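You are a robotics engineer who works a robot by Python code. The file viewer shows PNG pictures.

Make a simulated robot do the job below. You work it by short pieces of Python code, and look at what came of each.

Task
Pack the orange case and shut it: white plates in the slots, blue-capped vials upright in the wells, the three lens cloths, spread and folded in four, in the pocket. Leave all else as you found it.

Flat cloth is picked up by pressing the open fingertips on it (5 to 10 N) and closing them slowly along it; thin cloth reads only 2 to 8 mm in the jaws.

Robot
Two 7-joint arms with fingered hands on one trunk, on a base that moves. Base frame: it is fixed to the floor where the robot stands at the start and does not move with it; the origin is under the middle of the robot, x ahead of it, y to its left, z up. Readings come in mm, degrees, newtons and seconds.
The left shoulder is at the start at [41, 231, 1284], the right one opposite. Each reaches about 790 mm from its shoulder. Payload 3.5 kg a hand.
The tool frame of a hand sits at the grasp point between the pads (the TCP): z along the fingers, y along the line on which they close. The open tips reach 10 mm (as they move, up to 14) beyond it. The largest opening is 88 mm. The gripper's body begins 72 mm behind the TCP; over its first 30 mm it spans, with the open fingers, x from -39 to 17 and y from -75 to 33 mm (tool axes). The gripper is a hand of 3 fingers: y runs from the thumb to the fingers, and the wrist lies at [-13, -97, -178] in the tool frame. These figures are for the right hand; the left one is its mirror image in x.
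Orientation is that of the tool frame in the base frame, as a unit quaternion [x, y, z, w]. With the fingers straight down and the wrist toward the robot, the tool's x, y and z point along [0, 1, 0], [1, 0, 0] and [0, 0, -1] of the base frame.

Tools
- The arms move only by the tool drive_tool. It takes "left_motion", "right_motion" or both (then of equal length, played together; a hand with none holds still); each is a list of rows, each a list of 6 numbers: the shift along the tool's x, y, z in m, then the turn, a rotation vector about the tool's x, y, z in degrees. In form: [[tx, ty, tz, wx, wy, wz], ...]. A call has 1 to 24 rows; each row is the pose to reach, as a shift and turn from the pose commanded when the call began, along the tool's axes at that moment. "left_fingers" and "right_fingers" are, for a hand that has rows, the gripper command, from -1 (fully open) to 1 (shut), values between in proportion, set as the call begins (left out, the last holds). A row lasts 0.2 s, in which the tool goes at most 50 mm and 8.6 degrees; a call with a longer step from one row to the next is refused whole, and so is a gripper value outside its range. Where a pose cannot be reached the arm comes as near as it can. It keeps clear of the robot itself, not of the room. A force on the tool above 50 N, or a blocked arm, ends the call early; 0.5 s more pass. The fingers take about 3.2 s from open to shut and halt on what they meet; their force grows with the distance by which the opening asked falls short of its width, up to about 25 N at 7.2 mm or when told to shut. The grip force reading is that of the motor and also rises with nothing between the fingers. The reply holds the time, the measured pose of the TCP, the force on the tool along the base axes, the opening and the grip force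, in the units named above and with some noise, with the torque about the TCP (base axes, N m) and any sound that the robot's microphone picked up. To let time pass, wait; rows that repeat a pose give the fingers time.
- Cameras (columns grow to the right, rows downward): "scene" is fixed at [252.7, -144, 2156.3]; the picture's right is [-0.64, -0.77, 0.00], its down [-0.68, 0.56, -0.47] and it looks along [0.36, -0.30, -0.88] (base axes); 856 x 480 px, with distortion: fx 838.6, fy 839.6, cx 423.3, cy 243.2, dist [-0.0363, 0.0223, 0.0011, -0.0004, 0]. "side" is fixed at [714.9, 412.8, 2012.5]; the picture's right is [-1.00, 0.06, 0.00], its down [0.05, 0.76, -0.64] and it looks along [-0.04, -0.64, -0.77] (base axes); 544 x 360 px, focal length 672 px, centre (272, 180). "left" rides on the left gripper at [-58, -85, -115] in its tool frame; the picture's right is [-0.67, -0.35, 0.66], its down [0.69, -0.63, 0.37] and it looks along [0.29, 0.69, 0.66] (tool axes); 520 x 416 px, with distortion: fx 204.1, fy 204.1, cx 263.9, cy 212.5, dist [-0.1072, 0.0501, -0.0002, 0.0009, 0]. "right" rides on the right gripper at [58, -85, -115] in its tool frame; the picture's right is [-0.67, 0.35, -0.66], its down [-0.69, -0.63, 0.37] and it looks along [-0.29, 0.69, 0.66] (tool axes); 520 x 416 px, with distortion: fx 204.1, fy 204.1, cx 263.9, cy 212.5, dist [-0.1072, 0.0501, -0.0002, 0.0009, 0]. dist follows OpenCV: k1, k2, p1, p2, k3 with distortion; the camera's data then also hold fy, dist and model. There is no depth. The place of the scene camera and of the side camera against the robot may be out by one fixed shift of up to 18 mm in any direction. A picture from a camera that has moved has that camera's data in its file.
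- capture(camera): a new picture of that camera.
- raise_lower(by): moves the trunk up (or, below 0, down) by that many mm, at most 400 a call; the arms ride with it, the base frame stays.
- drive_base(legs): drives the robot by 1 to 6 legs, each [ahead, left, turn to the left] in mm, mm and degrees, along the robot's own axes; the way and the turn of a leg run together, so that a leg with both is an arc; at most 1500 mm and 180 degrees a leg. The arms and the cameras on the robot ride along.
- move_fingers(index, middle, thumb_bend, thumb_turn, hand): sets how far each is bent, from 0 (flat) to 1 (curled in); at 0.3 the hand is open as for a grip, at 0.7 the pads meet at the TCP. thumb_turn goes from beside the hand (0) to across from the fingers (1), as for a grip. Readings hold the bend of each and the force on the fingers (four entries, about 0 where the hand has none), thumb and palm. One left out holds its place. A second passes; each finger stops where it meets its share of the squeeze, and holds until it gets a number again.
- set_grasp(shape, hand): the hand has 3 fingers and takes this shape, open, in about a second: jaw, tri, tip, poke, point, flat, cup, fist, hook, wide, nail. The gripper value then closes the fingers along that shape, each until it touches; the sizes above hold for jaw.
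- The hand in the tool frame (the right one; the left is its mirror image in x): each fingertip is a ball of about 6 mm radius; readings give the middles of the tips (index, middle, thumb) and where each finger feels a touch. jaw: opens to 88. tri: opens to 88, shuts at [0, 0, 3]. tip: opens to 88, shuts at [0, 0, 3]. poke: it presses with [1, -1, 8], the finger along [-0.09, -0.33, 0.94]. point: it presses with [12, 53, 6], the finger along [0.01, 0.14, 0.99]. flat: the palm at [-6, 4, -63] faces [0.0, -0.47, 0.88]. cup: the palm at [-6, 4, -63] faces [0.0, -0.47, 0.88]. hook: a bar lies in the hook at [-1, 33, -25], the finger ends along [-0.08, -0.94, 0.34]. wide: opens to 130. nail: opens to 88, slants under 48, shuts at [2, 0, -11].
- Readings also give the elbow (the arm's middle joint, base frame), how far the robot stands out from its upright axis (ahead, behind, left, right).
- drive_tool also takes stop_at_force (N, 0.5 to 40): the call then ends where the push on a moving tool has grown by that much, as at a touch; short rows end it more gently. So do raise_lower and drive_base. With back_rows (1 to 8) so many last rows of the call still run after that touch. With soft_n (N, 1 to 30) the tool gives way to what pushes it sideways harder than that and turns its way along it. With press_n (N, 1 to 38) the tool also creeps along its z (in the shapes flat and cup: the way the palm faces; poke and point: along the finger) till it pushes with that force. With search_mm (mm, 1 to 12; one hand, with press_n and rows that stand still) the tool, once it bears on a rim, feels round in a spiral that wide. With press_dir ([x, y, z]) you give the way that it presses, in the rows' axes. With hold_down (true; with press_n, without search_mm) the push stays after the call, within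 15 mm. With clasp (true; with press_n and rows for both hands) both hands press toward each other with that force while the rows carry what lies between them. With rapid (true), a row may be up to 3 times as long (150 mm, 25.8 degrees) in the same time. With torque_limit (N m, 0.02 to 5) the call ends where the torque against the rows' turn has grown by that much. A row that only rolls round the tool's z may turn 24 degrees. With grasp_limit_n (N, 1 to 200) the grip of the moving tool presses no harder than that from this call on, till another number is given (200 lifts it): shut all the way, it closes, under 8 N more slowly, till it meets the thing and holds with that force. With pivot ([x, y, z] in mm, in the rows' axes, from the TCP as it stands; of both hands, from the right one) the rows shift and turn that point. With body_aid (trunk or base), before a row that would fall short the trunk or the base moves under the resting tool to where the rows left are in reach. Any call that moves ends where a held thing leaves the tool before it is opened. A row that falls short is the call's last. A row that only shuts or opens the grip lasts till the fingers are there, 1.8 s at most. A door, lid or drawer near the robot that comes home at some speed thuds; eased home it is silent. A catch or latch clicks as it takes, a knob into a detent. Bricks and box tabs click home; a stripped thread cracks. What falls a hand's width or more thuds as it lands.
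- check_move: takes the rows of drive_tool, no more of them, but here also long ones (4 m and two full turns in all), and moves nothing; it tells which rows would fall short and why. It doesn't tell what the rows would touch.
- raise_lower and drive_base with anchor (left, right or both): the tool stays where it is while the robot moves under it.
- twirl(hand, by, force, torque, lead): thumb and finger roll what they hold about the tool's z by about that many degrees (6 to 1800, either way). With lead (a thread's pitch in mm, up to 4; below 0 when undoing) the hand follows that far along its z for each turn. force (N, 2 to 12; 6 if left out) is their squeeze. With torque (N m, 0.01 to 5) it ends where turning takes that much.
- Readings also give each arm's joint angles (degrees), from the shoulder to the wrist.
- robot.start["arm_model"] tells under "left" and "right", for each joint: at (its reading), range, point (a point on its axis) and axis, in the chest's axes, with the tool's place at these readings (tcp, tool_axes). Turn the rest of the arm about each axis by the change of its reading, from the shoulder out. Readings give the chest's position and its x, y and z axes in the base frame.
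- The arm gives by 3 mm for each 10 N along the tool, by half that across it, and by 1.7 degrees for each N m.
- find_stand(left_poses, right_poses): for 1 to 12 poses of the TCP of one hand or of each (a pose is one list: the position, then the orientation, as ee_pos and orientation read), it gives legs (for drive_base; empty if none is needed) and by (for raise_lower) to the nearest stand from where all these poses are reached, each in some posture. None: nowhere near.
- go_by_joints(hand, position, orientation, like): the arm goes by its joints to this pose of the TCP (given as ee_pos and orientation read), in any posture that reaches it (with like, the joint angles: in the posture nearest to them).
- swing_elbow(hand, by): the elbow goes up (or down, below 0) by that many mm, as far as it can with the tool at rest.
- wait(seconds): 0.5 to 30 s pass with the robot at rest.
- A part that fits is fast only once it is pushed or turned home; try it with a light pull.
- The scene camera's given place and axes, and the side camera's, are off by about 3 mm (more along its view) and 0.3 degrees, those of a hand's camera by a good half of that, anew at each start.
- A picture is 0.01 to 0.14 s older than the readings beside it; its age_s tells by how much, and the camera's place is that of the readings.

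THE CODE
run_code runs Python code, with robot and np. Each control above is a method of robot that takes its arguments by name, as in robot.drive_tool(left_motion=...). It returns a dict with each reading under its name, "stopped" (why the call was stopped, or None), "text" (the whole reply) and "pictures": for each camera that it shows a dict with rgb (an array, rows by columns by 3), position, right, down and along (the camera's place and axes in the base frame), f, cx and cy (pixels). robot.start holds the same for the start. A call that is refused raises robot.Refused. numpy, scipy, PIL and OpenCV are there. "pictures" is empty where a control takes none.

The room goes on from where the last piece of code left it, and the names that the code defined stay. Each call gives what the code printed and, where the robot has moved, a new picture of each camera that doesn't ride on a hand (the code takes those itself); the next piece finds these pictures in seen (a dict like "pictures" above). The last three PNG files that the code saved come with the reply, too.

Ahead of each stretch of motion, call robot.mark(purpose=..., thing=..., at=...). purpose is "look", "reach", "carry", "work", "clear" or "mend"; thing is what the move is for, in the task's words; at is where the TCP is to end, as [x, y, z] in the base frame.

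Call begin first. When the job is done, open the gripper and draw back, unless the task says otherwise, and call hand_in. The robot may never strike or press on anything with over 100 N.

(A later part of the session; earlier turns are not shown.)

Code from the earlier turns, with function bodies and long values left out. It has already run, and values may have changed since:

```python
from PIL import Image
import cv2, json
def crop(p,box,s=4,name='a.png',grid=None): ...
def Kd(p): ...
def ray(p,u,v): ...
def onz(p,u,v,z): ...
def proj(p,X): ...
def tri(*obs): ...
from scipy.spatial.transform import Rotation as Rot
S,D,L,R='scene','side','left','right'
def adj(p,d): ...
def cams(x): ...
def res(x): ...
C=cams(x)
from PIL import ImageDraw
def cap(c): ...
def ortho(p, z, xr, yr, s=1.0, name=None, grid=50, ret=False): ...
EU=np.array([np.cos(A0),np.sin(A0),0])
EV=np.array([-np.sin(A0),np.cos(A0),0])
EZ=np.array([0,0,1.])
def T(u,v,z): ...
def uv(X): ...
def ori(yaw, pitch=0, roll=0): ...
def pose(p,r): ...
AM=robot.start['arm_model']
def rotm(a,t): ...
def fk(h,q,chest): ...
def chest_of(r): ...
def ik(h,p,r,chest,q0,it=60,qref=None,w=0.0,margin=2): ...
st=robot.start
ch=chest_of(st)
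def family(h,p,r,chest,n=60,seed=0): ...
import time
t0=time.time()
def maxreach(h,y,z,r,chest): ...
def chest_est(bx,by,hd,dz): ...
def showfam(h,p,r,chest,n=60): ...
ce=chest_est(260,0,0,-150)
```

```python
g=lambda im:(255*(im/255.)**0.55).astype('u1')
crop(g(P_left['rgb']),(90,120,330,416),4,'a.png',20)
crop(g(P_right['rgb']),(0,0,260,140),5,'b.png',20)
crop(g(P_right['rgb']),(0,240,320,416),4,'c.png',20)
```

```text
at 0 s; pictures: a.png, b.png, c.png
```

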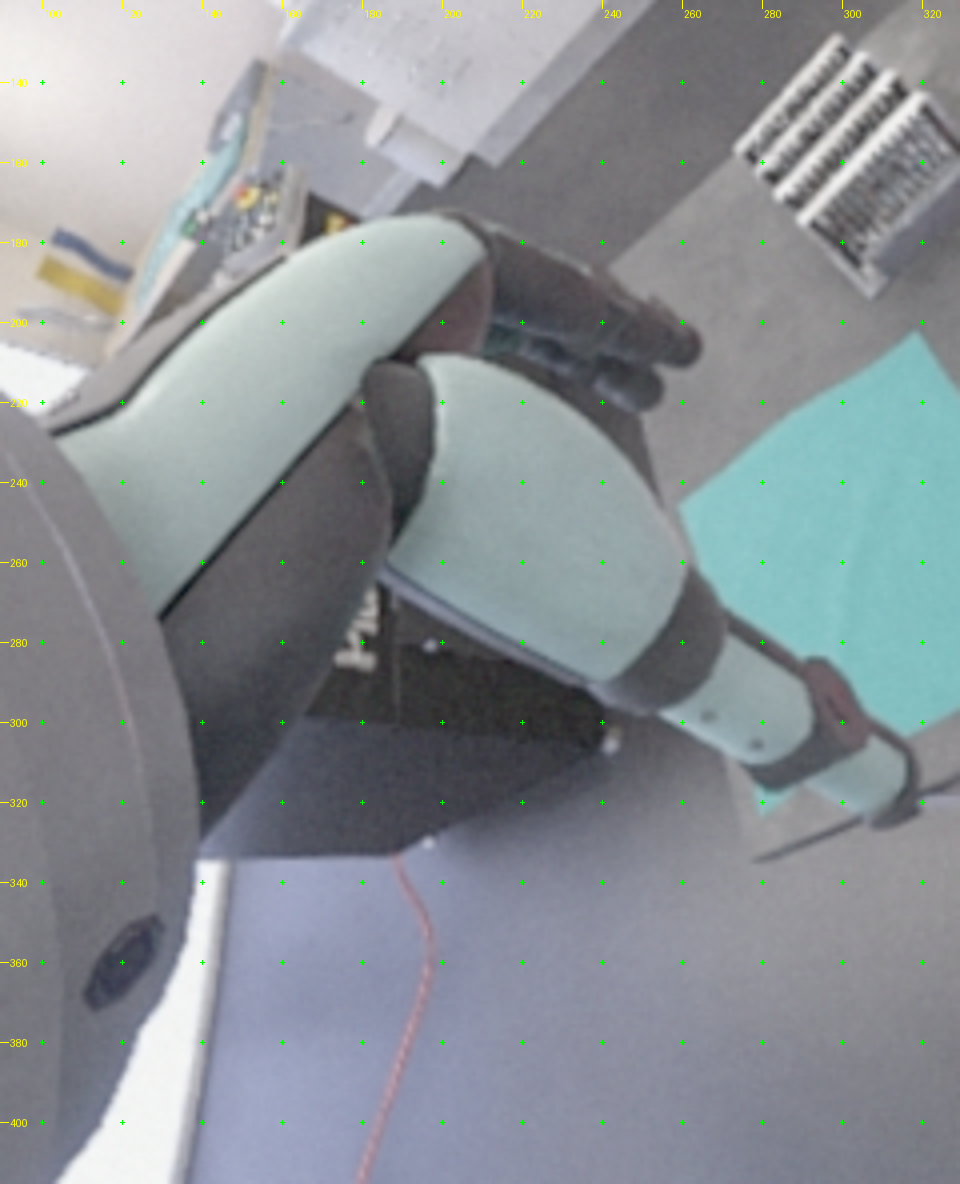

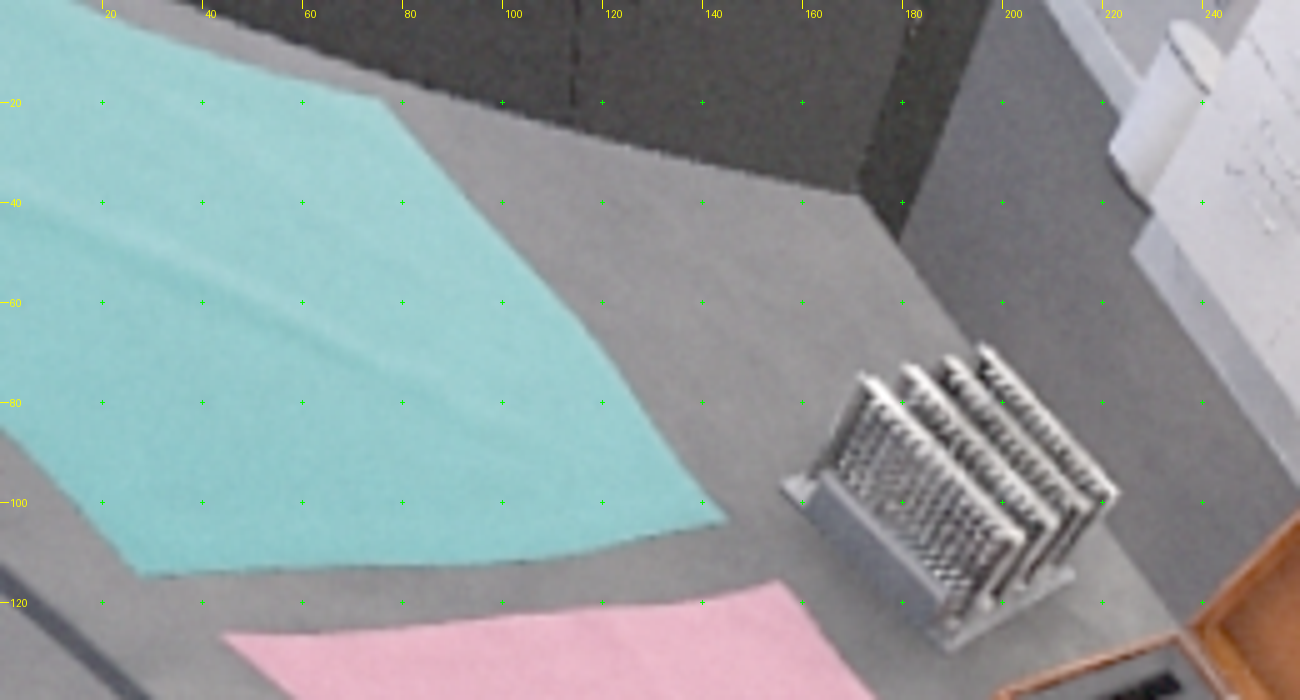

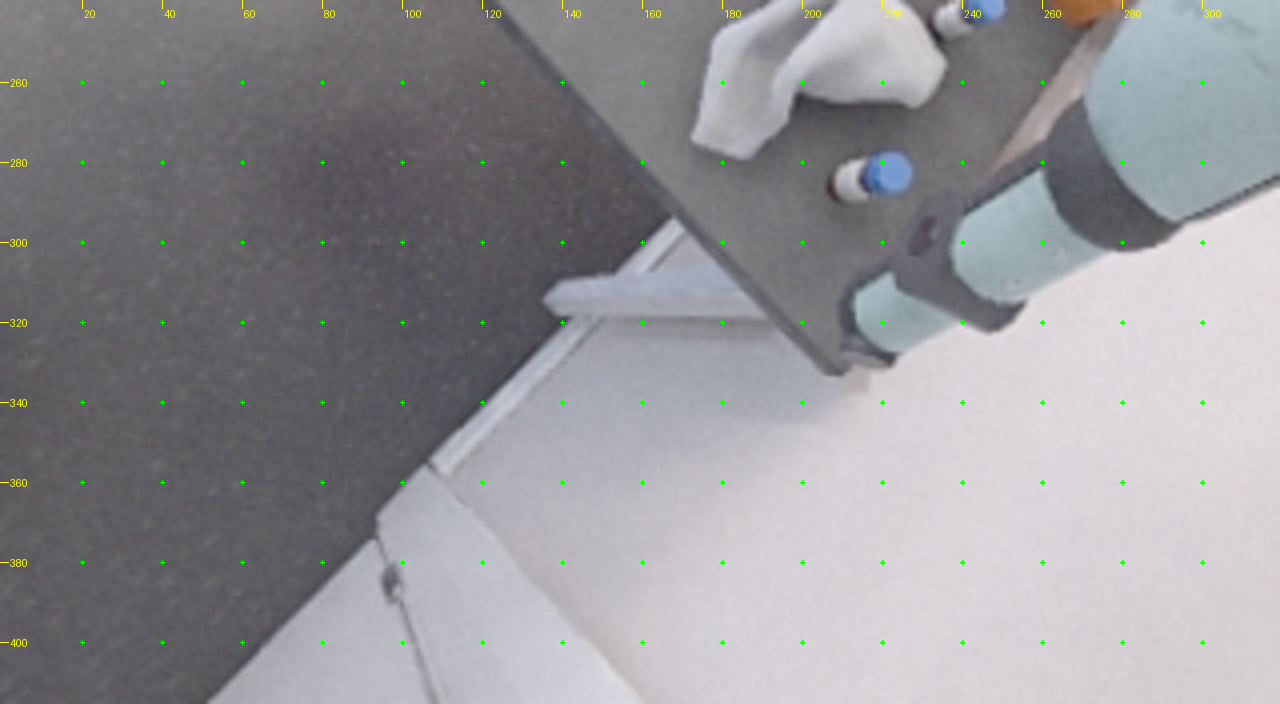

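```python
print('cab',[uv(onz(C[L],*a,0)) for a in[(242,307),(196,331),(188,334)]])
print('wall',[uv(onz(C[R],*a,0)) for a in[(168,293),(106,355),(93,369),(52,414),(135,314)]])
ce0=chest_of(robot.start)
print('right');showfam('right',[560,-180,1150],ori(0),ce0,100)
print('left');showfam('left',[400,230,1200],ori(-60),ce0)
```

```text
cab [array([ 925.6, 1238.8,    0. ]), array([ 927.1, 1944.8,    0. ]), array([ 938.7, 2095.6,    0. ])]
wall [array([ 690.6, -537.9,   -0. ]), array([ 323.3, -540.6,    0. ]), array([ 270.2, -544.6,    0. ]), array([ 148.2, -558.3,    0. ]), array([ 504.1, -493.7,    0. ])]
right
[  56.    1.   12.   97.   53. -146.   60.] elbow [ 322. -150. 1098.] wr [ 490. -109. 1328.]
[  55.   11.    3.   97.   65. -146.   71.] elbow [ 334. -194. 1102.] wr [ 490. -109. 1328.]
[  55.   14.   -0.   97.   68. -145.   74.] elbow [ 338. -208. 1105.] wr [ 490. -109. 1328.]
[  64.  -17.   34.   98.   20. -134.   31.] elbow [ 294.  -65. 1122.] wr [ 490. -109. 1328.]
[  60.   37.  -23.   98.   83. -126.   84.] elbow [ 356. -303. 1164.] wr [ 490. -109. 1328.]
[135. -20. 142.  98. -61. -61. -40.] elbow [ 238.   18. 1383.] wr [ 490. -109. 1328.]
[136. -18. 145.  98. -63. -58. -41.] elbow [ 238.   14. 1392.] wr [ 490. -109. 1328.]
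[ 110.   62. -104.   99.   95.  -63.   85.] elbow [ 334. -340. 1398.] wr [ 490. -109. 1328.]
[ 126.   56. -127.   99.   99.  -46.   83.] elbow [ 318. -303. 1452.] wr [ 490. -109. 1328.]
[ 136.   47. -144.   98.  106.  -30.   77.] elbow [ 302. -256. 1488.] wr [ 490. -109. 1328.]
[ 57.  -3.  16.  98. 112. 145. 120.] elbow [ 317. -133. 1100.] wr [ 490. -109. 1328.]
[ 58.  -4.  17.  98. 110. 144. 119.] elbow [ 314. -126. 1101.] wr [ 490. -109. 1328.]
[ 66. -20.  38.  98.  99. 131. 111.] elbow [ 289.  -52. 1131.] wr [ 490. -109. 1328.]
[  74.   55.  -51.   99. -153.  100. -155.] elbow [ 356. -354. 1259.] wr [ 490. -109. 1328.]
[  91.   62.  -77.   99. -135.   81. -140.] elbow [ 348. -359. 1332.] wr [ 490. -109. 1328.]
[ 123.   57. -122.   99. -109.   50. -123.] elbow [ 322. -313. 1441.] wr [ 490. -109. 1328.]
[ 136.   46. -145.   98.  -89.   30. -118.] elbow [ 301. -254. 1488.] wr [ 490. -109. 1328.]
[ 136.   46. -145.   98.  -89.   30. -118.] elbow [ 301. -254. 1489.] wr [ 490. -109. 1328.]
[ 136.   46. -145.   98.  -89.   30. -118.] elbow [ 301. -254. 1489.] wr [ 490. -109. 1328.]
left
[  47.   39.    9.  117.  154. -162.   67.] elbow [ 180.  438. 1124.] wr [ 301.  378. 1378.]
[  46.   44.    6.  117.  144. -148.   55.] elbow [ 169.  455. 1135.] wr [ 301.  378. 1378.]
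[  46.   58.   -3.  117.  134. -121.   37.] elbow [ 134.  497. 1177.] wr [ 301.  378. 1378.]
[  47.   68.  -11.  117.  132. -106.   28.] elbow [ 109.  518. 1216.] wr [ 301.  378. 1378.]
[ 126.   93. -115.  119.  142.  -54.  -11.] elbow [  46.  506. 1411.] wr [ 301.  378. 1378.]
[ 130.   92. -120.  119.  144.  -53.  -13.] elbow [  45.  502. 1418.] wr [ 301.  378. 1378.]
[ 146.   87. -141.  118.  151.  -46.  -23.] elbow [  44.  484. 1450.] wr [ 301.  378. 1378.]
[ 149.    3.  145.  118.  -65. -102.  -99.] elbow [ 195.  139. 1496.] wr [ 301.  378. 1378.]
[  46.   42.    8.  117. -162.  153.  110.] elbow [ 174.  448. 1130.] wr [ 301.  378. 1378.]
[  46.   46.    5.  117. -151.  143.  118.] elbow [ 164.  462. 1140.] wr [ 301.  378. 1378.]
[ 65.  88. -41. 118. -89.  77. 146.] elbow [  67.  531. 1314.] wr [ 301.  378. 1378.]
[123. -17. 112. 119.  29. 162. -22.] elbow [ 257.   95. 1360.] wr [ 301.  378. 1378.]
[123. -17. 113. 119.  29. 162. -21.] elbow [ 257.   95. 1361.] wr [ 301.  378. 1378.]
[-64. 127.  77. 110. -67.  59. 138.] elbow [  41.  500. 1390.] wr [ 301.  378. 1378.]
[ 140.   90. -133.  119.  -58.   49.  136.] elbow [  44.  492. 1436.] wr [ 301.  378. 1378.]
[-28. 136.  33. 112. -40.  47. 125.] elbow [  36.  462. 1452.] wr [ 301.  378. 1378.]
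[-26. 137.  31. 112. -37.  47. 123.] elbow [  37.  458. 1456.] wr [ 301.  378. 1378.]
[149.   2. 145. 118.  52. 102.  18.] elbow [ 197.  137. 1494.] wr [ 301.  378. 1378.]
at 0 s; pictures: none, as the robot has not moved
```

```python
def simj(h,q0,q1,chest,n=10):
    for s in np.linspace(0,1,n+1):
        q=np.array(q0)*(1-s)+np.array(q1)*s;P,Rm,pts,_=fk(h,q,chest)
        print(round(s,2),'tcp',uv(P).round(),'el',uv(pts[3]).round(),'wr',uv(pts[5]).round(),'z',Rm[:,2].round(2))
q1,e,pts=ik('right',[575,-150,1150],ori(0),ce0,[80,57,-60,99,90,-95,88]);print(q1,e)
simj('right',st['right_joint angles'],q1,ce0)
cur=dict(robot.start)
def upd(r):
    global cur
    for k,v in r.items():
        if k!='pictures': cur[k]=v
    return r
def P(h): return np.array(cur[h+'_ee_pos'],float)
def Q(h): return Rot.from_quat(cur[h+'_orientation'])
def brief(r,hs=('left','right')):
    s=f"t={r.get('time')} stopped={r.get('stopped')}"
    for h in hs:
        if h+'_ee_pos' not in r: continue
        Rm=(Rot.from_quat(r[h+'_orientation'])*ori(0).inv()).as_euler('ZXY',degrees=True)
        s+=f"\n {h} {r[h+'_ee_pos']} uv={uv(r[h+'_ee_pos'])} yaw,roll,pitch={Rm*[1,1,-1]} F={r[h+'_wrist_force']} gap={r[h+'_finger_gap']} gf={r[h+'_grip_force']} ff={r[h+'_finger forces']}\n    q={r[h+'_joint angles']} elbow_uv={uv(r[h+'_elbow']).round()}"
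    known=('stopped','text','time','pictures','trunk travel left (down, up)','robot x, y, heading','stands out','chest position','chest axes','arm_model')
    for k in r:
        if k not in known and not any(k==h+'_'+a for h in('left','right') for a in('ee_pos','orientation','wrist_force','moment','finger_gap','grip_force','shape','bend','finger forces','fingertips','joint angles','elbow')): s+=f"\n  * {k}: {r[k]}"
    print(s)
print(robot.start['text'][:300])
```

```text
[ 81.7  52.  -60.6  93.4  88.9 -94.8  87.2] 0.011071814257731644
0.0 tcp [ 431. -355. 1198.] el [  72. -462. 1452.] wr [ 338. -384. 1376.] z [-0.  0. -1.]
0.1 tcp [ 476. -287. 1235.] el [  92. -485. 1421.] wr [ 357. -388. 1365.] z [ 0.2  0.6 -0.8]
0.2 tcp [ 521. -251. 1294.] el [ 119. -499. 1390.] wr [ 380. -385. 1352.] z [ 0.4  0.9 -0.3]
0.3 tcp [ 566. -251. 1347.] el [ 150. -505. 1361.] wr [ 404. -373. 1340.] z [0.6 0.8 0.3]
0.4 tcp [ 610. -270. 1370.] el [ 184. -502. 1335.] wr [ 429. -353. 1330.] z [0.7 0.3 0.6]
0.5 tcp [ 649. -286. 1356.] el [ 220. -491. 1314.] wr [ 453. -324. 1321.] z [ 0.8 -0.2  0.6]
0.6 tcp [ 677. -279. 1313.] el [ 256. -472. 1297.] wr [ 474. -287. 1316.] z [ 0.8 -0.5  0.2]
0.7 tcp [ 686. -243. 1258.] el [ 290. -445. 1285.] wr [ 491. -242. 1315.] z [ 0.7 -0.6 -0.3]
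0.8 tcp [ 673. -184. 1208.] el [ 321. -411. 1279.] wr [ 502. -191. 1317.] z [ 0.5 -0.5 -0.7]
0.9 tcp [ 640. -115. 1171.] el [ 347. -372. 1278.] wr [ 505. -136. 1321.] z [ 0.3 -0.2 -0.9]
1.0 tcp [ 592.  -48. 1150.] el [ 367. -328. 1282.] wr [ 499.  -77. 1328.] z [ 0. -0. -1.]
time: 0.0
left_ee_pos: [466.2, -63.4, 1196.8]
left_orientation: [0.707, 0.707, -0.001, -0.001]
left_wrist_force: [0.0, 0.0, 0.0]
left_moment: [0.0, 0.0, 0.0]
left_finger_gap: 87.6
left_grip_force: 0.1
left_shape: jaw
left_bend: [0.3, 0.3, 0.3, 0.97]
left_finger forces: [0.0, 0.0, 0.0, 0.0, 0.0, 0.0]
at 0 s; pictures: none, as the robot has not moved
```

```python
from scipy.spatial.transform import Slerp
CMD={h:(P(h),Q(h)) for h in('left','right')}
def sync(hs=('left','right')):
    for h in hs: CMD[h]=(P(h),Q(h))
def dense(start,wps,blend=0):
    pts=[start]+[(np.array(p,float),r) for p,r in wps];Ps=[];Rs=[]
    for (p0,r0),(p1,r1) in zip(pts[:-1],pts[1:]):
        n=int(max(np.linalg.norm(p1-p0)/1.0,np.degrees((r1*r0.inv()).magnitude())/0.17,2))
        s=np.arange(n)/n;Ps.append(p0+np.outer(s,p1-p0));Rs.append(Slerp([0,1],Rot.concatenate([r0,r1]))(s).as_quat())
    Ps.append(pts[-1][0][None]);Rs.append(pts[-1][1].as_quat()[None])
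    Ps=np.vstack(Ps);Qs=np.vstack(Rs)
    for i in range(1,len(Qs)):
        if Qs[i]@Qs[i-1]<0: Qs[i]*=-1
    if blend:
        N=len(Ps);A=np.hstack([Ps,Qs]);cs=np.vstack([np.zeros(7),np.cumsum(A,0)]);i=np.arange(N)
        w=np.minimum(int(blend),np.minimum(i,N-1-i));A=(cs[i+w+1]-cs[i-w])/(2*w+1)[:,None];Ps,Qs=A[:,:3],A[:,3:]
    return Ps,Rot.from_quat(Qs)
def cost(Ps,Rs,step,ang):
    d=np.maximum(np.linalg.norm(np.diff(Ps,axis=0),axis=1)/step,np.degrees((Rs[1:]*Rs[:-1].inv()).magnitude())/ang)
    return np.r_[0,np.cumsum(d+1e-9)]
def prof(n,ease):
    v=np.ones(n)
    if ease and n>=3: v[0]=0.6;v[-1]=0.45
    if ease and n>=6: v[-2]=0.8
    return np.cumsum(v)/v.sum(),v.sum()
def plan(w,step=42,ang=7.8,blend=0,ease=True,nmin=1):
    Dn={h:dense(CMD[h],w[h],blend) for h in w};cs={h:cost(*Dn[h],step,ang) for h in w}
    tot=max(c[-1] for c in cs.values());n=nmin
    while prof(n,ease)[1]<tot-1e-6:n+=1
    s=prof(n,ease)[0];out={}
    for h in w:
        f=np.interp(s*cs[h][-1],cs[h],np.arange(len(cs[h])));Ps,Rs=Dn[h]
        sl=Slerp(np.arange(len(Ps)),Rs);f=np.clip(f,0,len(Ps)-1)
        out[h]=[(np.array([np.interp(a,np.arange(len(Ps)),Ps[:,k]) for k in range(3)]),sl(a)) for a in f]
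    return out
def torows(h,poses):
    p0,r0=CMD[h]
    return [[float(a) for a in np.r_[r0.inv().apply(p-p0)/1000,np.degrees((r0.inv()*r).as_rotvec())]] for p,r in poses]
def gval(mm): return float(np.clip(1-2*mm/88.,-1,1))
LOG=[]
def play(pl,fingers={},show=True,**kw):
    n=len(next(iter(pl.values())));k=int(np.ceil(n/24));sz=int(np.ceil(n/k))
    for i in range(0,n,sz):
        a={h+'_motion':torows(h,pl[h][i:i+sz]) for h in pl}
        for h,gv in fingers.items(): a[h+'_fingers']=gv
        r=upd(robot.drive_tool(**a,**kw));LOG.append(r['text'])
        bad=r['stopped'] or 'press_n' in kw
        for h in pl:
            tgt=pl[h][i:i+sz][-1]
            if bad or np.linalg.norm(tgt[0]-P(h))>8: sync([h])
            else: CMD[h]=tgt
        if r['stopped']: break
    if show: brief(r,list(pl))
    return r
def chk(w,**k):
    pl=plan(w,**k);n=len(next(iter(pl.values())));idx=np.unique(np.linspace(0,n-1,min(n,24)).round().astype(int))
    t=robot.check_move(**{h+'_motion':torows(h,[pl[h][i] for i in idx]) for h in pl})['text']
    return '\n'.join(l for l in t.split('\n') if 'fingertips at the last' not in l)
def mv(w,fingers={},step=42,ang=7.8,blend=0,ease=True,nmin=1,hold=0,show=True,**kw):
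    pl=plan(w,step,ang,blend,ease,nmin)
    for h in pl: pl[h]+=[pl[h][-1]]*hold
    return play(pl,fingers,show,**kw)
def mark(p,t,at): robot.mark(purpose=p,thing=t,at=[float(a) for a in at])
w={'left':[([380,270,1200],ori(-55))]}
c=chk(w);print(c)
if 'every row' in c:
    mark('clear','white plates',[380,270,1200]);r=mv(w);print(r['stands out'],r['chest position'])
    pL=cap('left');crop(g(pL['rgb']),(0,0,520,416),2,'a.png',40)
```

```text
every row is in reach
t=3.1 stopped=None
 left [378.1, 271.5, 1201.5] uv=[ 325.2  333.  1201.5] yaw,roll,pitch=[-54.7   0.1   0.1] F=[3.0, 0.3, -1.1] gap=87.6 gf=0.0 ff=[0.0, 0.0, 0.0, 0.1, 0.0, 0.0]
    q=[91.3, 104.0, -75.7, 123.2, 139.5, -64.1, -1.7] elbow_uv=[   1.  526. 1368.]
  * left joints allow a turn about the tool's z of: [30.0, -110.0]
[430.0, 230.0, 590.0, 540.0] [-16.1, -0.0, 1256.0]
at 3 s; pictures: scene, side, a.png
```

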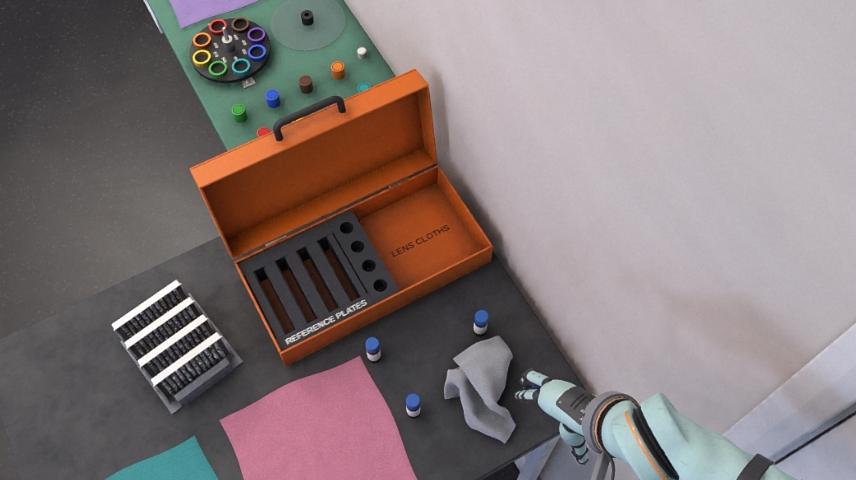

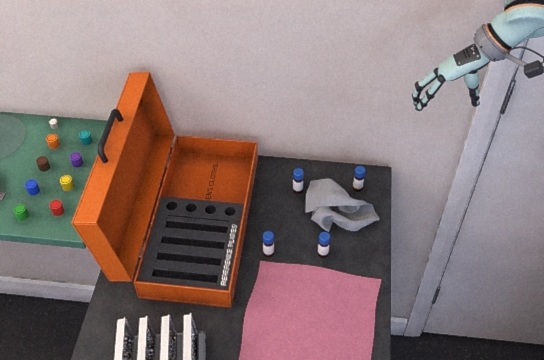

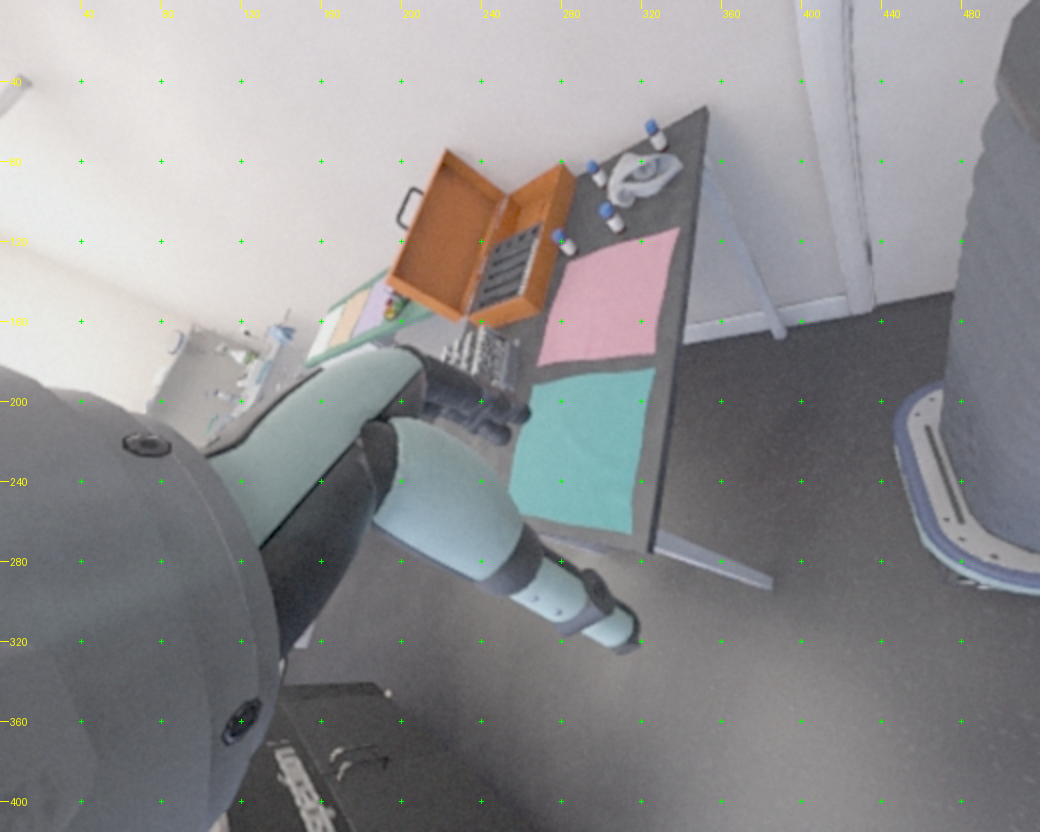

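```python
for a in[(472,220),(472,190),(478,140),(485,90),(497,45),(505,15)]:
    o,r_=ray(pL,*a)
    print(a,[(o+r_*(yy-o[1])/r_[1]).round() for yy in(0,-80)])
print(uv(onz(pL,384,290,0)),uv(onz(pL,389,168,0)), onz(pL,447,215,150),onz(pL,480,285,150),onz(pL,519,294,150))
print(cur['robot x, y, heading'])
```

```text
(472, 220) [array([176.,   0., 427.]), array([148., -80., 195.])]
(472, 190) [array([184.,  -0., 658.]), array([159., -80., 487.])]
(478, 140) [array([185.,   0., 868.]), array([161., -80., 751.])]
(485, 90) [array([187.,   0., 984.]), array([163., -80., 898.])]
(497, 45) [array([ 186.,    0., 1047.]), array([162., -80., 977.])]
(505, 15) [array([ 187.,    0., 1078.]), array([ 163.,  -80., 1016.])]
[515.6 286.9   0. ] [ 527.9 -500.4   -0. ] [ 216.5 -134.8  150. ] [185.9 172.8 150. ] [108.8 194.  150. ]
[-2.1, -0.3, -0.3]
at 3 s; pictures: none, as the robot has not moved
```

```python
mark('reach','white plates',[700,-70,1000])
r=upd(robot.drive_base(legs=[[130,75,0]]));brief(r);print(r['robot x, y, heading'],r['chest position'])
if not r['stopped']:
    bx,by,hd=r['robot x, y, heading']
    tgt=[bx+560,by-140,1170]
    q1,e,pts=ik('right',tgt,ori(0),chest_of(cur),[80,52,-60,95,90,-95,88]);print(q1,e)
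    r=upd(robot.go_by_joints(hand='right',position=[float(a) for a in tgt],orientation=[float(a) for a in ori(0).as_quat()],like=[float(a) for a in q1]));brief(r)
    if not r['stopped']:
        r=upd(robot.raise_lower(by=-170));brief(r);print(r['chest position'],r['chest axes'],r['stands out'],r['trunk travel left (down, up)'])
sync()
pL=cap('left');crop(g(pL['rgb']),(0,0,520,416),2,'a.png',40)
```

```text
t=5.1 stopped=None
 left [512.0, 347.2, 1200.6] uv=[ 443.9  430.8 1200.6] yaw,roll,pitch=[-55.2  -0.1   0.1] F=[2.8, 0.4, -1.3] gap=87.6 gf=0.1 ff=[0.0, 0.0, 0.0, 0.0, 0.0, 0.0]
    q=[91.2, 103.8, -75.7, 122.9, 139.9, -64.4, -2.3] elbow_uv=[ 119.  623. 1368.]
 right [497.5, -348.7, 1196.6] uv=[ 550.5 -257.  1196.6] yaw,roll,pitch=[-0.   0.1 -0.2] F=[-1.5, 1.2, -0.9] gap=87.6 gf=0.1 ff=[0.0, 0.0, 0.1, 0.0, 0.0, 0.0]
    q=[34.7, 134.8, -38.0, 123.9, -76.3, 41.3, -172.5] elbow_uv=[ 188. -366. 1451.]
[134.6, 76.5, -0.1] [117.7, 75.9, 1256.0]
[ 83.7  52.5 -59.9  95.9  92.2 -98.6  90.6] 0.0094190741645574
t=9.7 stopped=None
 left [510.7, 347.0, 1201.1] uv=[ 442.7  430.4 1201.1] yaw,roll,pitch=[-55.2  -0.    0.1] F=[3.4, 1.8, 0.8] gap=87.6 gf=0.1 ff=[0.0, 0.0, 0.0, 0.1, 0.0, 0.0]
    q=[91.6, 104.1, -75.4, 123.1, 140.3, -64.7, -2.1] elbow_uv=[ 118.  622. 1367.]
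 right [695.3, -63.5, 1169.9] uv=[ 695.8   58.2 1169.9] yaw,roll,pitch=[ 0.1 -0.2 -0. ] F=[-0.4, 0.3, -1.0] gap=87.6 gf=0.1 ff=[0.1, 0.1, 0.0, 0.0, 0.0, 0.1]
    q=[84.9, 52.6, -60.6, 96.1, 92.8, -98.9, 91.1] elbow_uv=[ 484. -229. 1295.]
t=12.4 stopped=None
 left [509.7, 346.5, 1032.3] uv=[ 441.8  429.7 1032.3] yaw,roll,pitch=[-55.1  -0.1   0.1] F=[2.3, 1.0, -0.2] gap=87.6 gf=0.1 ff=[0.0, 0.1, 0.0, 0.1, 0.0, 0.0]
    q=[67.6, 121.4, -39.4, 131.6, 151.3, -61.0, -7.7] elbow_uv=[ 112.  611. 1213.]
 right [694.0, -63.8, 1001.5] uv=[ 694.5   57.7 1001.5] yaw,roll,pitch=[ 0.2  0.  -0.2] F=[-0.7, 0.1, 0.0] gap=87.6 gf=0.1 ff=[0.1, 0.0, 0.0, 0.0, 0.0, 0.0]
    q=[98.8, 63.3, -63.7, 110.6, 99.0, -101.6, 101.5] elbow_uv=[ 525. -248. 1140.]
[172.9, 75.4, 1079.4] [[0.9737, -0.0002, -0.228], [0.0, 1.0, -0.0006], [0.228, 0.0005, 0.9737]] [630.0, 260.0, 590.0, 470.0] [-161.0, 293.0]
at 12 s; pictures: scene, side, a.png
```

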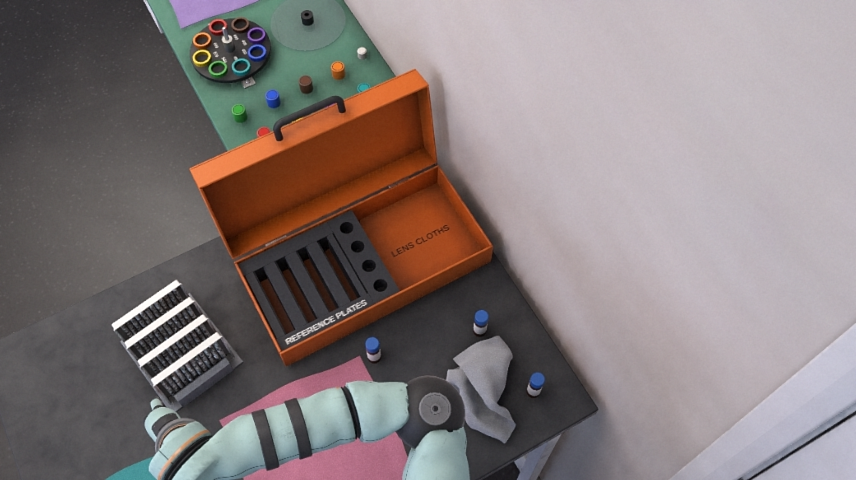

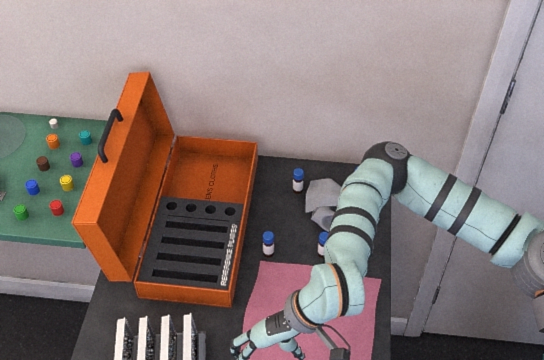

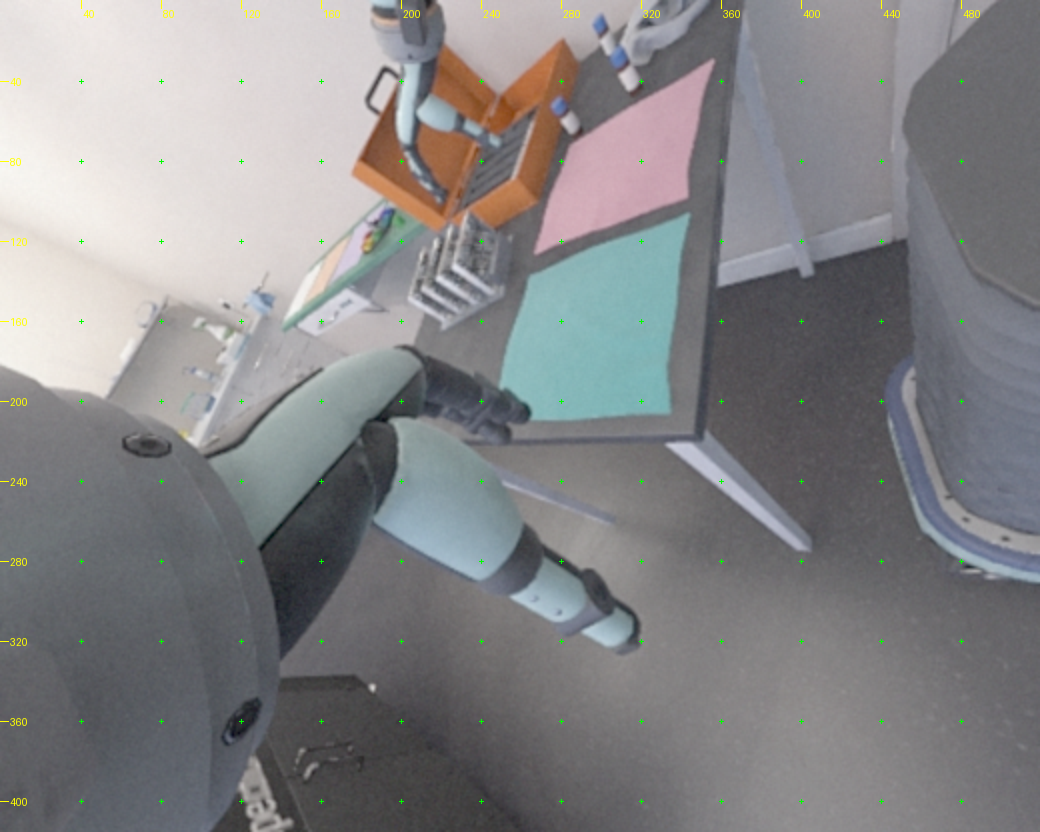

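```python
for z in(700,750,800,850,900):
    print(z,[(onz(pL,*a,z)-[134.6,76.5,0]).round()[:2] for a in[(454,45),(451,62),(484,137),(515,152)]])
def chest_at(bx,by,hd):
    b=cur['robot x, y, heading'];c=chest_of(cur);Rz=Rot.from_euler('z',hd-b[2],degrees=True)
    return (Rz.apply(c[0]-[b[0],b[1],0])+[bx,by,0],Rz.as_matrix()@c[1])
for b in[(240,0,0),(235,-20,0),(240,-10,-5)]:
    ce=chest_at(*b);print(b)
    for nm,p,r_,q0 in [('p4',[955,-137,900],ori(0),[80,40,-50,70,70,-90,70]),('s1',T(885,-157,900),ori(80),[70,50,-10,60,125,-125,-25]),('s4',T(885,-280,900),ori(80),[70,60,-10,50,130,-125,-35]),('w4',T(950,-321,880),ori(-10),[70,70,-45,70,87,-61,42])]:
        q,e,pts=ik('right',p,r_,ce,q0);print(' ',nm,q.round(),round(e,1),uv(pts[3]).round())
pR=cap('right');crop(pR,(0,0,520,416),2,'a.png',40)
crop(pL,(170,0,270,110),8,'b.png',10)
```

```text
700 [array([ 156., -274.]), array([ 168., -227.]), array([172.,  -2.]), array([153.,  45.])]
750 [array([ 169., -209.]), array([ 181., -167.]), array([184.,  33.]), array([167.,  75.])]
800 [array([ 183., -144.]), array([ 193., -107.]), array([196.,  67.]), array([181., 104.])]
850 [array([197., -79.]), array([205., -48.]), array([207., 102.]), array([194., 133.])]
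900 [array([210., -14.]), array([217.,  12.]), array([219., 137.]), array([208., 162.])]
(240, 0, 0)
  p4 [ 84.  36. -48.  65.  72. -87.  67.] 0.0 [ 671. -199. 1030.]
  s1 [  64.   49.  -10.   63.  127. -124.  -22.] 0.1 [ 630. -302.  986.]
  s4 [  66.   58.  -12.   46.  137. -131.  -36.] 0.2 [ 619. -339. 1020.]
  w4 [ 63.  77. -46.  72.  90. -64.  41.] 0.0 [ 573. -399. 1062.]
(235, -20, 0)
  p4 [ 86.  33. -49.  62.  71. -87.  67.] 0.1 [ 671. -200. 1033.]
  s1 [  65.   47.  -11.   63.  126. -122.  -21.] 0.1 [ 632. -312.  984.]
  s4 [  65.   57.  -12.   49.  136. -129.  -33.] 0.2 [ 618. -356. 1015.]
  w4 [ 65.  76. -47.  74.  88. -66.  45.] 0.2 [ 577. -414. 1060.]
(240, -10, -5)
  p4 [ 89.  26. -50.  54.  70. -83.  62.] 0.0 [ 656. -185. 1038.]
  s1 [  71.   41.  -14.   56.  123. -123.  -24.] 0.0 [ 626. -298.  994.]
  s4 [  74.   50.  -15.   40.  132. -130.  -38.] 0.0 [ 618. -336. 1028.]
  w4 [ 70.  68. -49.  69.  87. -68.  42.] 0.0 [ 574. -401. 1051.]
at 12 s; pictures: a.png, b.png
```

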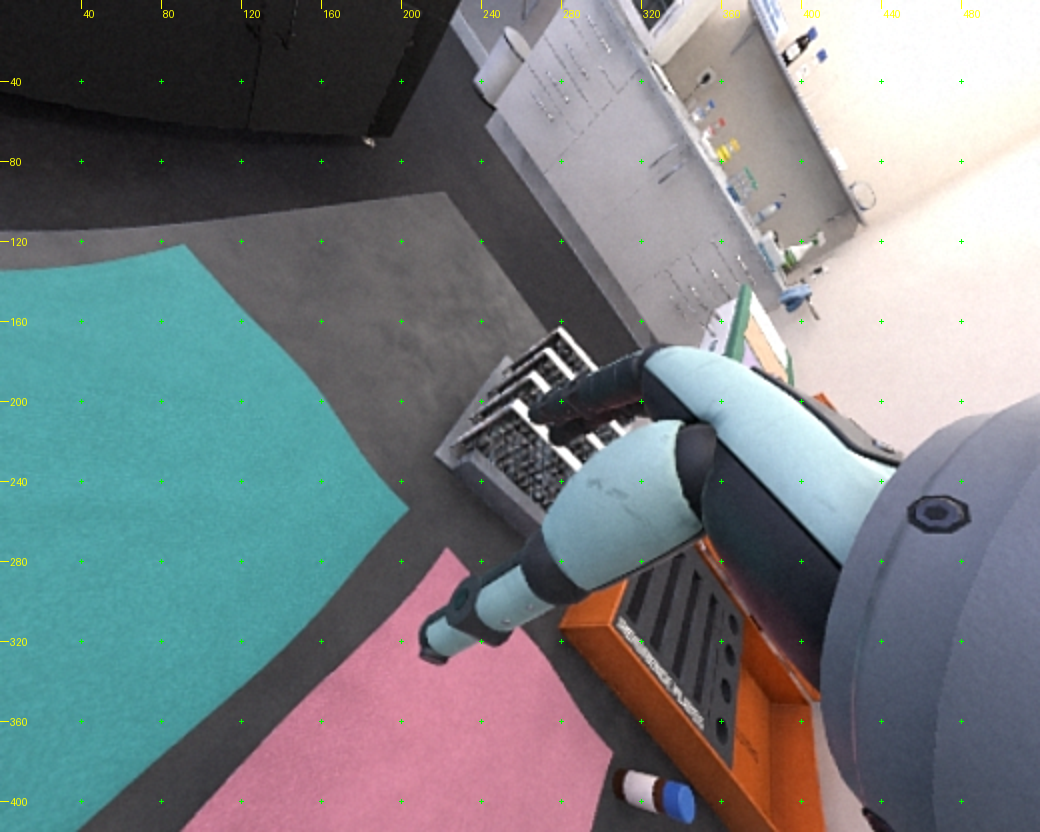

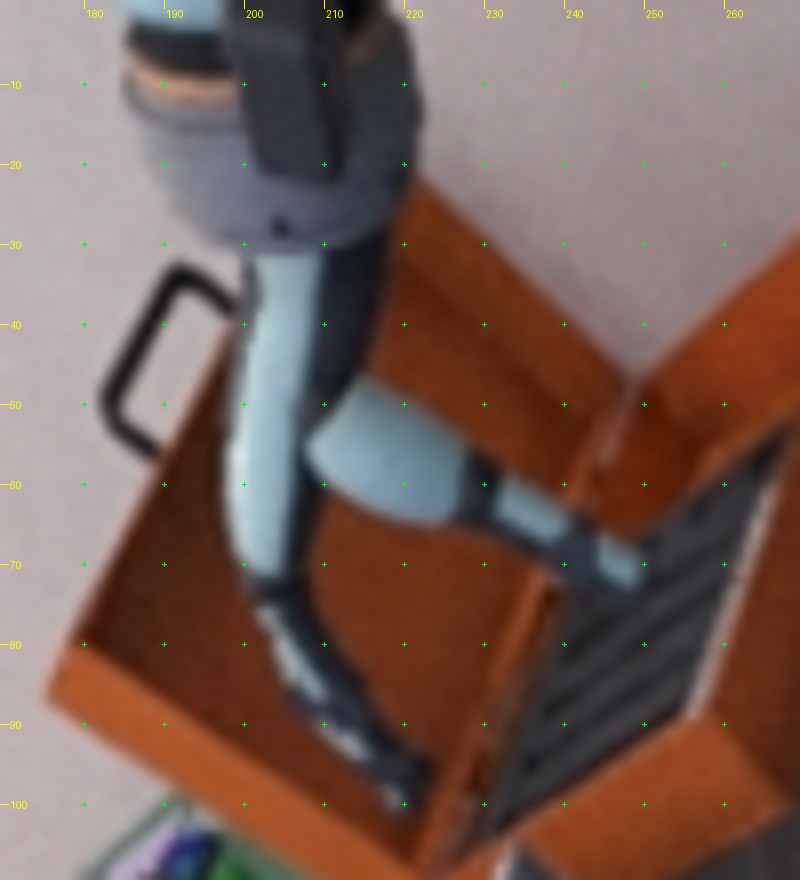

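```python
def capavg(c,n=6):
    ps=[cap(c) for i in range(n)];p=dict(ps[-1]);p['rgb']=np.mean([a['rgb'] for a in ps],0).round().astype('u1');p['f32']=np.mean([a['rgb'] for a in ps],0).astype('f4')
    p['position']=np.mean([a['position'] for a in ps],0)
    return p
def samp(p,Pts):
    sh=Pts.shape[:-1];Cc=(Pts.reshape(-1,3)-p['position'])@np.array([p['right'],p['down'],p['along']]).T
    K,d=Kd(p);zz=np.maximum(Cc[:,2],1e-3);a=Cc[:,0]/zz;b=Cc[:,1]/zz;r2=a*a+b*b
    f=1+d[0]*r2+d[1]*r2**2+d[4]*r2**3
    u=K[0,0]*(a*f+2*d[2]*a*b+d[3]*(r2+2*a*a))+K[0,2];v=K[1,1]*(b*f+d[2]*(r2+2*b*b)+2*d[3]*a*b)+K[1,2]
    u[Cc[:,2]<1]=-10
    return cv2.remap(np.ascontiguousarray(p.get('f32',p['rgb'])),np.clip(u,-10,2000).reshape(sh).astype('f4'),np.clip(v,-10,2000).reshape(sh).astype('f4'),cv2.INTER_CUBIC)
def ortT(p,z,ur,vr,s=1.0,name=None,grid=50,gamma=1.0,ret=False,marks=()):
    us=np.arange(ur[1],ur[0],-1/s);vs=np.arange(vr[1],vr[0],-1/s);Vg,Ug=np.meshgrid(vs,us)
    out=samp(p,Ug[...,None]*EU+Vg[...,None]*EV+z*EZ)
    if ret: return out,us,vs
    out=(255*(np.clip(out,0,255)/255.)**gamma).astype('u1')
    im=Image.fromarray(out);dr=ImageDraw.Draw(im)
    if grid:
        for X in range(int(np.ceil(ur[0]/grid))*grid,int(ur[1])+1,grid):
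            V=(ur[1]-X)*s;dr.text((2,V-5),str(X),fill=(255,255,0))
            for Y in range(int(np.ceil(vr[0]/grid))*grid,int(vr[1])+1,grid):
                U=(vr[1]-Y)*s;dr.line([(U-3,V),(U+3,V)],fill=(0,255,0));dr.line([(U,V-3),(U,V+3)],fill=(0,255,0))
        for Y in range(int(np.ceil(vr[0]/grid))*grid,int(vr[1])+1,grid):
            dr.text(((vr[1]-Y)*s-10,2),str(Y),fill=(255,255,0))
    for a in marks:
        U=(vr[1]-a[1])*s;V=(ur[1]-a[0])*s;dr.ellipse([U-4,V-4,U+4,V+4],outline=(255,0,0),width=2)
    if name: im.save(name)
    return im
def edges(pr,xs,thr):
    from scipy.signal import find_peaks
    gr=np.gradient(pr,xs);i,_=find_peaks(np.abs(gr),height=thr)
    return [(round(float(xs[k]),1),int(np.sign(gr[k]))) for k in i]
S1=capavg('scene',10);D1=capavg('side',10)
from scipy.ndimage import gaussian_filter1d as gf1
for nm,p in(('scene',S1),('side',D1)):
    o,us,vs=ortT(p,874,(780,990),(-370,-110),5,ret=True);G=o[...,1]
    for a,b in((830,860),(890,920),(934,945)):
        print(nm,'v',a,edges(gf1(G[(us>a)&(us<b)].mean(0),3),vs,3))
    for v0 in(-153,-193,-233,-273,-321):
        print(nm,'u',v0,edges(gf1(G[:,abs(vs-v0)<4].mean(1),3),us,3.5))
ortT(S1,874,(780,990),(-370,-110),4,'a.png',20,0.6);ortT(D1,874,(780,990),(-370,-110),4,'b.png',20,0.6)
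```

```text
scene v 830 [(-119.0, 1), (-122.0, -1), (-126.4, 1), (-129.6, -1), (-143.6, 1), (-146.2, 1), (-160.2, 1), (-162.8, -1), (-183.6, 1), (-186.2, 1), (-199.4, 1), (-202.6, -1), (-205.6, 1), (-223.8, 1), (-238.2, 1), (-242.6, -1), (-263.8, 1), (-276.6, 1), (-282.6, -1), (-294.0, 1), (-296.6, -1), (-313.0, 1), (-345.0, 1)]
scene v 890 [(-119.0, 1), (-122.2, -1), (-126.4, 1), (-129.6, -1), (-143.6, 1), (-146.2, 1), (-160.2, 1), (-162.8, -1), (-183.6, 1), (-186.4, 1), (-199.4, 1), (-202.4, -1), (-223.8, 1), (-238.0, 1), (-242.6, -1), (-263.8, 1), (-276.6, 1), (-282.4, -1), (-294.0, 1), (-296.8, -1), (-310.4, 1), (-332.0, -1), (-344.8, 1)]
scene v 934 [(-118.8, 1), (-122.2, -1), (-126.4, 1), (-129.6, -1), (-143.4, 1), (-146.6, 1), (-161.8, -1), (-183.6, 1), (-186.6, 1), (-202.2, -1), (-223.6, 1), (-226.6, 1), (-242.4, -1), (-264.0, 1), (-266.2, 1), (-282.4, -1), (-294.0, 1), (-296.8, -1), (-312.0, 1), (-329.4, -1), (-345.0, 1)]
scene u -153 [(984.4, -1), (980.8, 1), (977.2, -1), (951.6, 1), (927.8, -1), (821.2, -1), (817.2, 1), (814.0, -1), (811.6, 1), (809.8, -1), (807.8, 1), (805.8, -1), (803.4, 1), (797.6, -1), (794.2, 1)]
scene u -193 [(988.6, -1), (985.2, 1), (980.6, 1), (977.2, -1), (951.6, 1), (927.2, -1), (820.8, -1), (817.0, 1), (814.0, -1), (811.6, 1), (809.6, -1), (807.8, 1), (805.8, -1), (803.2, 1), (797.6, -1), (794.2, 1)]
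scene u -233 [(984.8, -1), (981.0, 1), (977.4, -1), (951.8, 1), (927.4, -1), (821.2, -1), (814.0, -1), (811.4, 1), (809.2, -1), (806.8, 1), (804.0, 1), (797.6, -1), (794.2, 1)]
scene u -273 [(984.6, -1), (980.8, 1), (977.4, -1), (951.8, 1), (927.8, -1), (821.2, -1), (814.0, -1), (811.8, 1), (810.0, -1), (807.8, 1), (805.8, -1), (803.2, 1), (797.6, -1), (794.4, 1)]
scene u -321 [(989.2, 1), (984.6, -1), (981.2, 1), (977.6, -1), (961.0, 1), (938.4, -1), (919.0, 1), (896.4, -1), (876.8, 1), (854.4, -1), (834.8, 1), (820.4, -1), (812.2, -1), (800.8, 1), (797.6, -1), (794.2, 1)]
side v 830 [(-125.0, -1), (-128.6, 1), (-133.2, -1), (-143.8, 1), (-160.0, -1), (-183.6, 1), (-200.0, -1), (-223.6, 1), (-239.8, -1), (-263.6, 1), (-279.8, -1), (-293.0, 1), (-296.4, -1), (-343.6, -1)]
side v 890 [(-125.0, -1), (-128.6, 1), (-133.2, -1), (-143.6, 1), (-160.2, -1), (-183.8, 1), (-200.0, -1), (-223.6, 1), (-240.0, -1), (-263.4, 1), (-279.8, -1), (-292.6, 1), (-296.4, -1), (-309.6, 1), (-329.6, -1), (-343.6, -1)]
side v 934 [(-124.8, -1), (-128.6, 1), (-143.8, 1), (-159.8, -1), (-183.6, 1), (-200.0, -1), (-223.6, 1), (-239.8, -1), (-263.2, 1), (-280.0, -1), (-292.8, 1), (-296.8, -1), (-310.8, 1), (-329.2, -1), (-343.4, -1)]
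side u -153 [(987.2, 1), (982.8, -1), (979.2, 1), (951.2, 1), (946.6, -1), (820.6, -1), (817.0, 1), (813.0, -1), (810.4, 1), (808.8, -1), (806.8, 1), (805.0, -1), (802.4, 1), (795.8, -1), (792.0, 1), (783.6, 1)]
side u -193 [(989.0, 1), (986.0, -1), (979.6, 1), (951.2, 1), (821.0, -1), (817.4, 1), (813.4, -1), (810.8, 1), (808.8, -1), (807.0, 1), (805.0, -1), (802.4, 1), (795.6, -1), (792.2, 1), (788.0, -1), (783.4, 1)]
side u -233 [(987.4, 1), (982.8, -1), (979.2, 1), (951.2, 1), (821.0, -1), (817.6, 1), (813.6, -1), (810.8, 1), (808.8, -1), (806.6, 1), (802.8, 1), (795.6, -1), (792.0, 1), (783.6, 1)]
side u -273 [(987.0, 1), (982.8, -1), (979.2, 1), (975.4, -1), (951.0, 1), (821.0, -1), (817.6, 1), (813.6, -1), (811.0, 1), (809.0, -1), (807.2, 1), (805.2, -1), (802.4, 1), (795.4, -1), (792.0, 1), (787.4, -1), (783.6, 1)]
side u -321 [(986.8, 1), (982.6, -1), (978.6, 1), (960.0, 1), (937.8, -1), (917.8, 1), (895.8, -1), (876.0, 1), (853.6, -1), (833.8, 1), (812.0, -1), (795.6, -1), (791.6, 1), (783.8, 1)]
at 12 s; pictures: a.png, b.png
```

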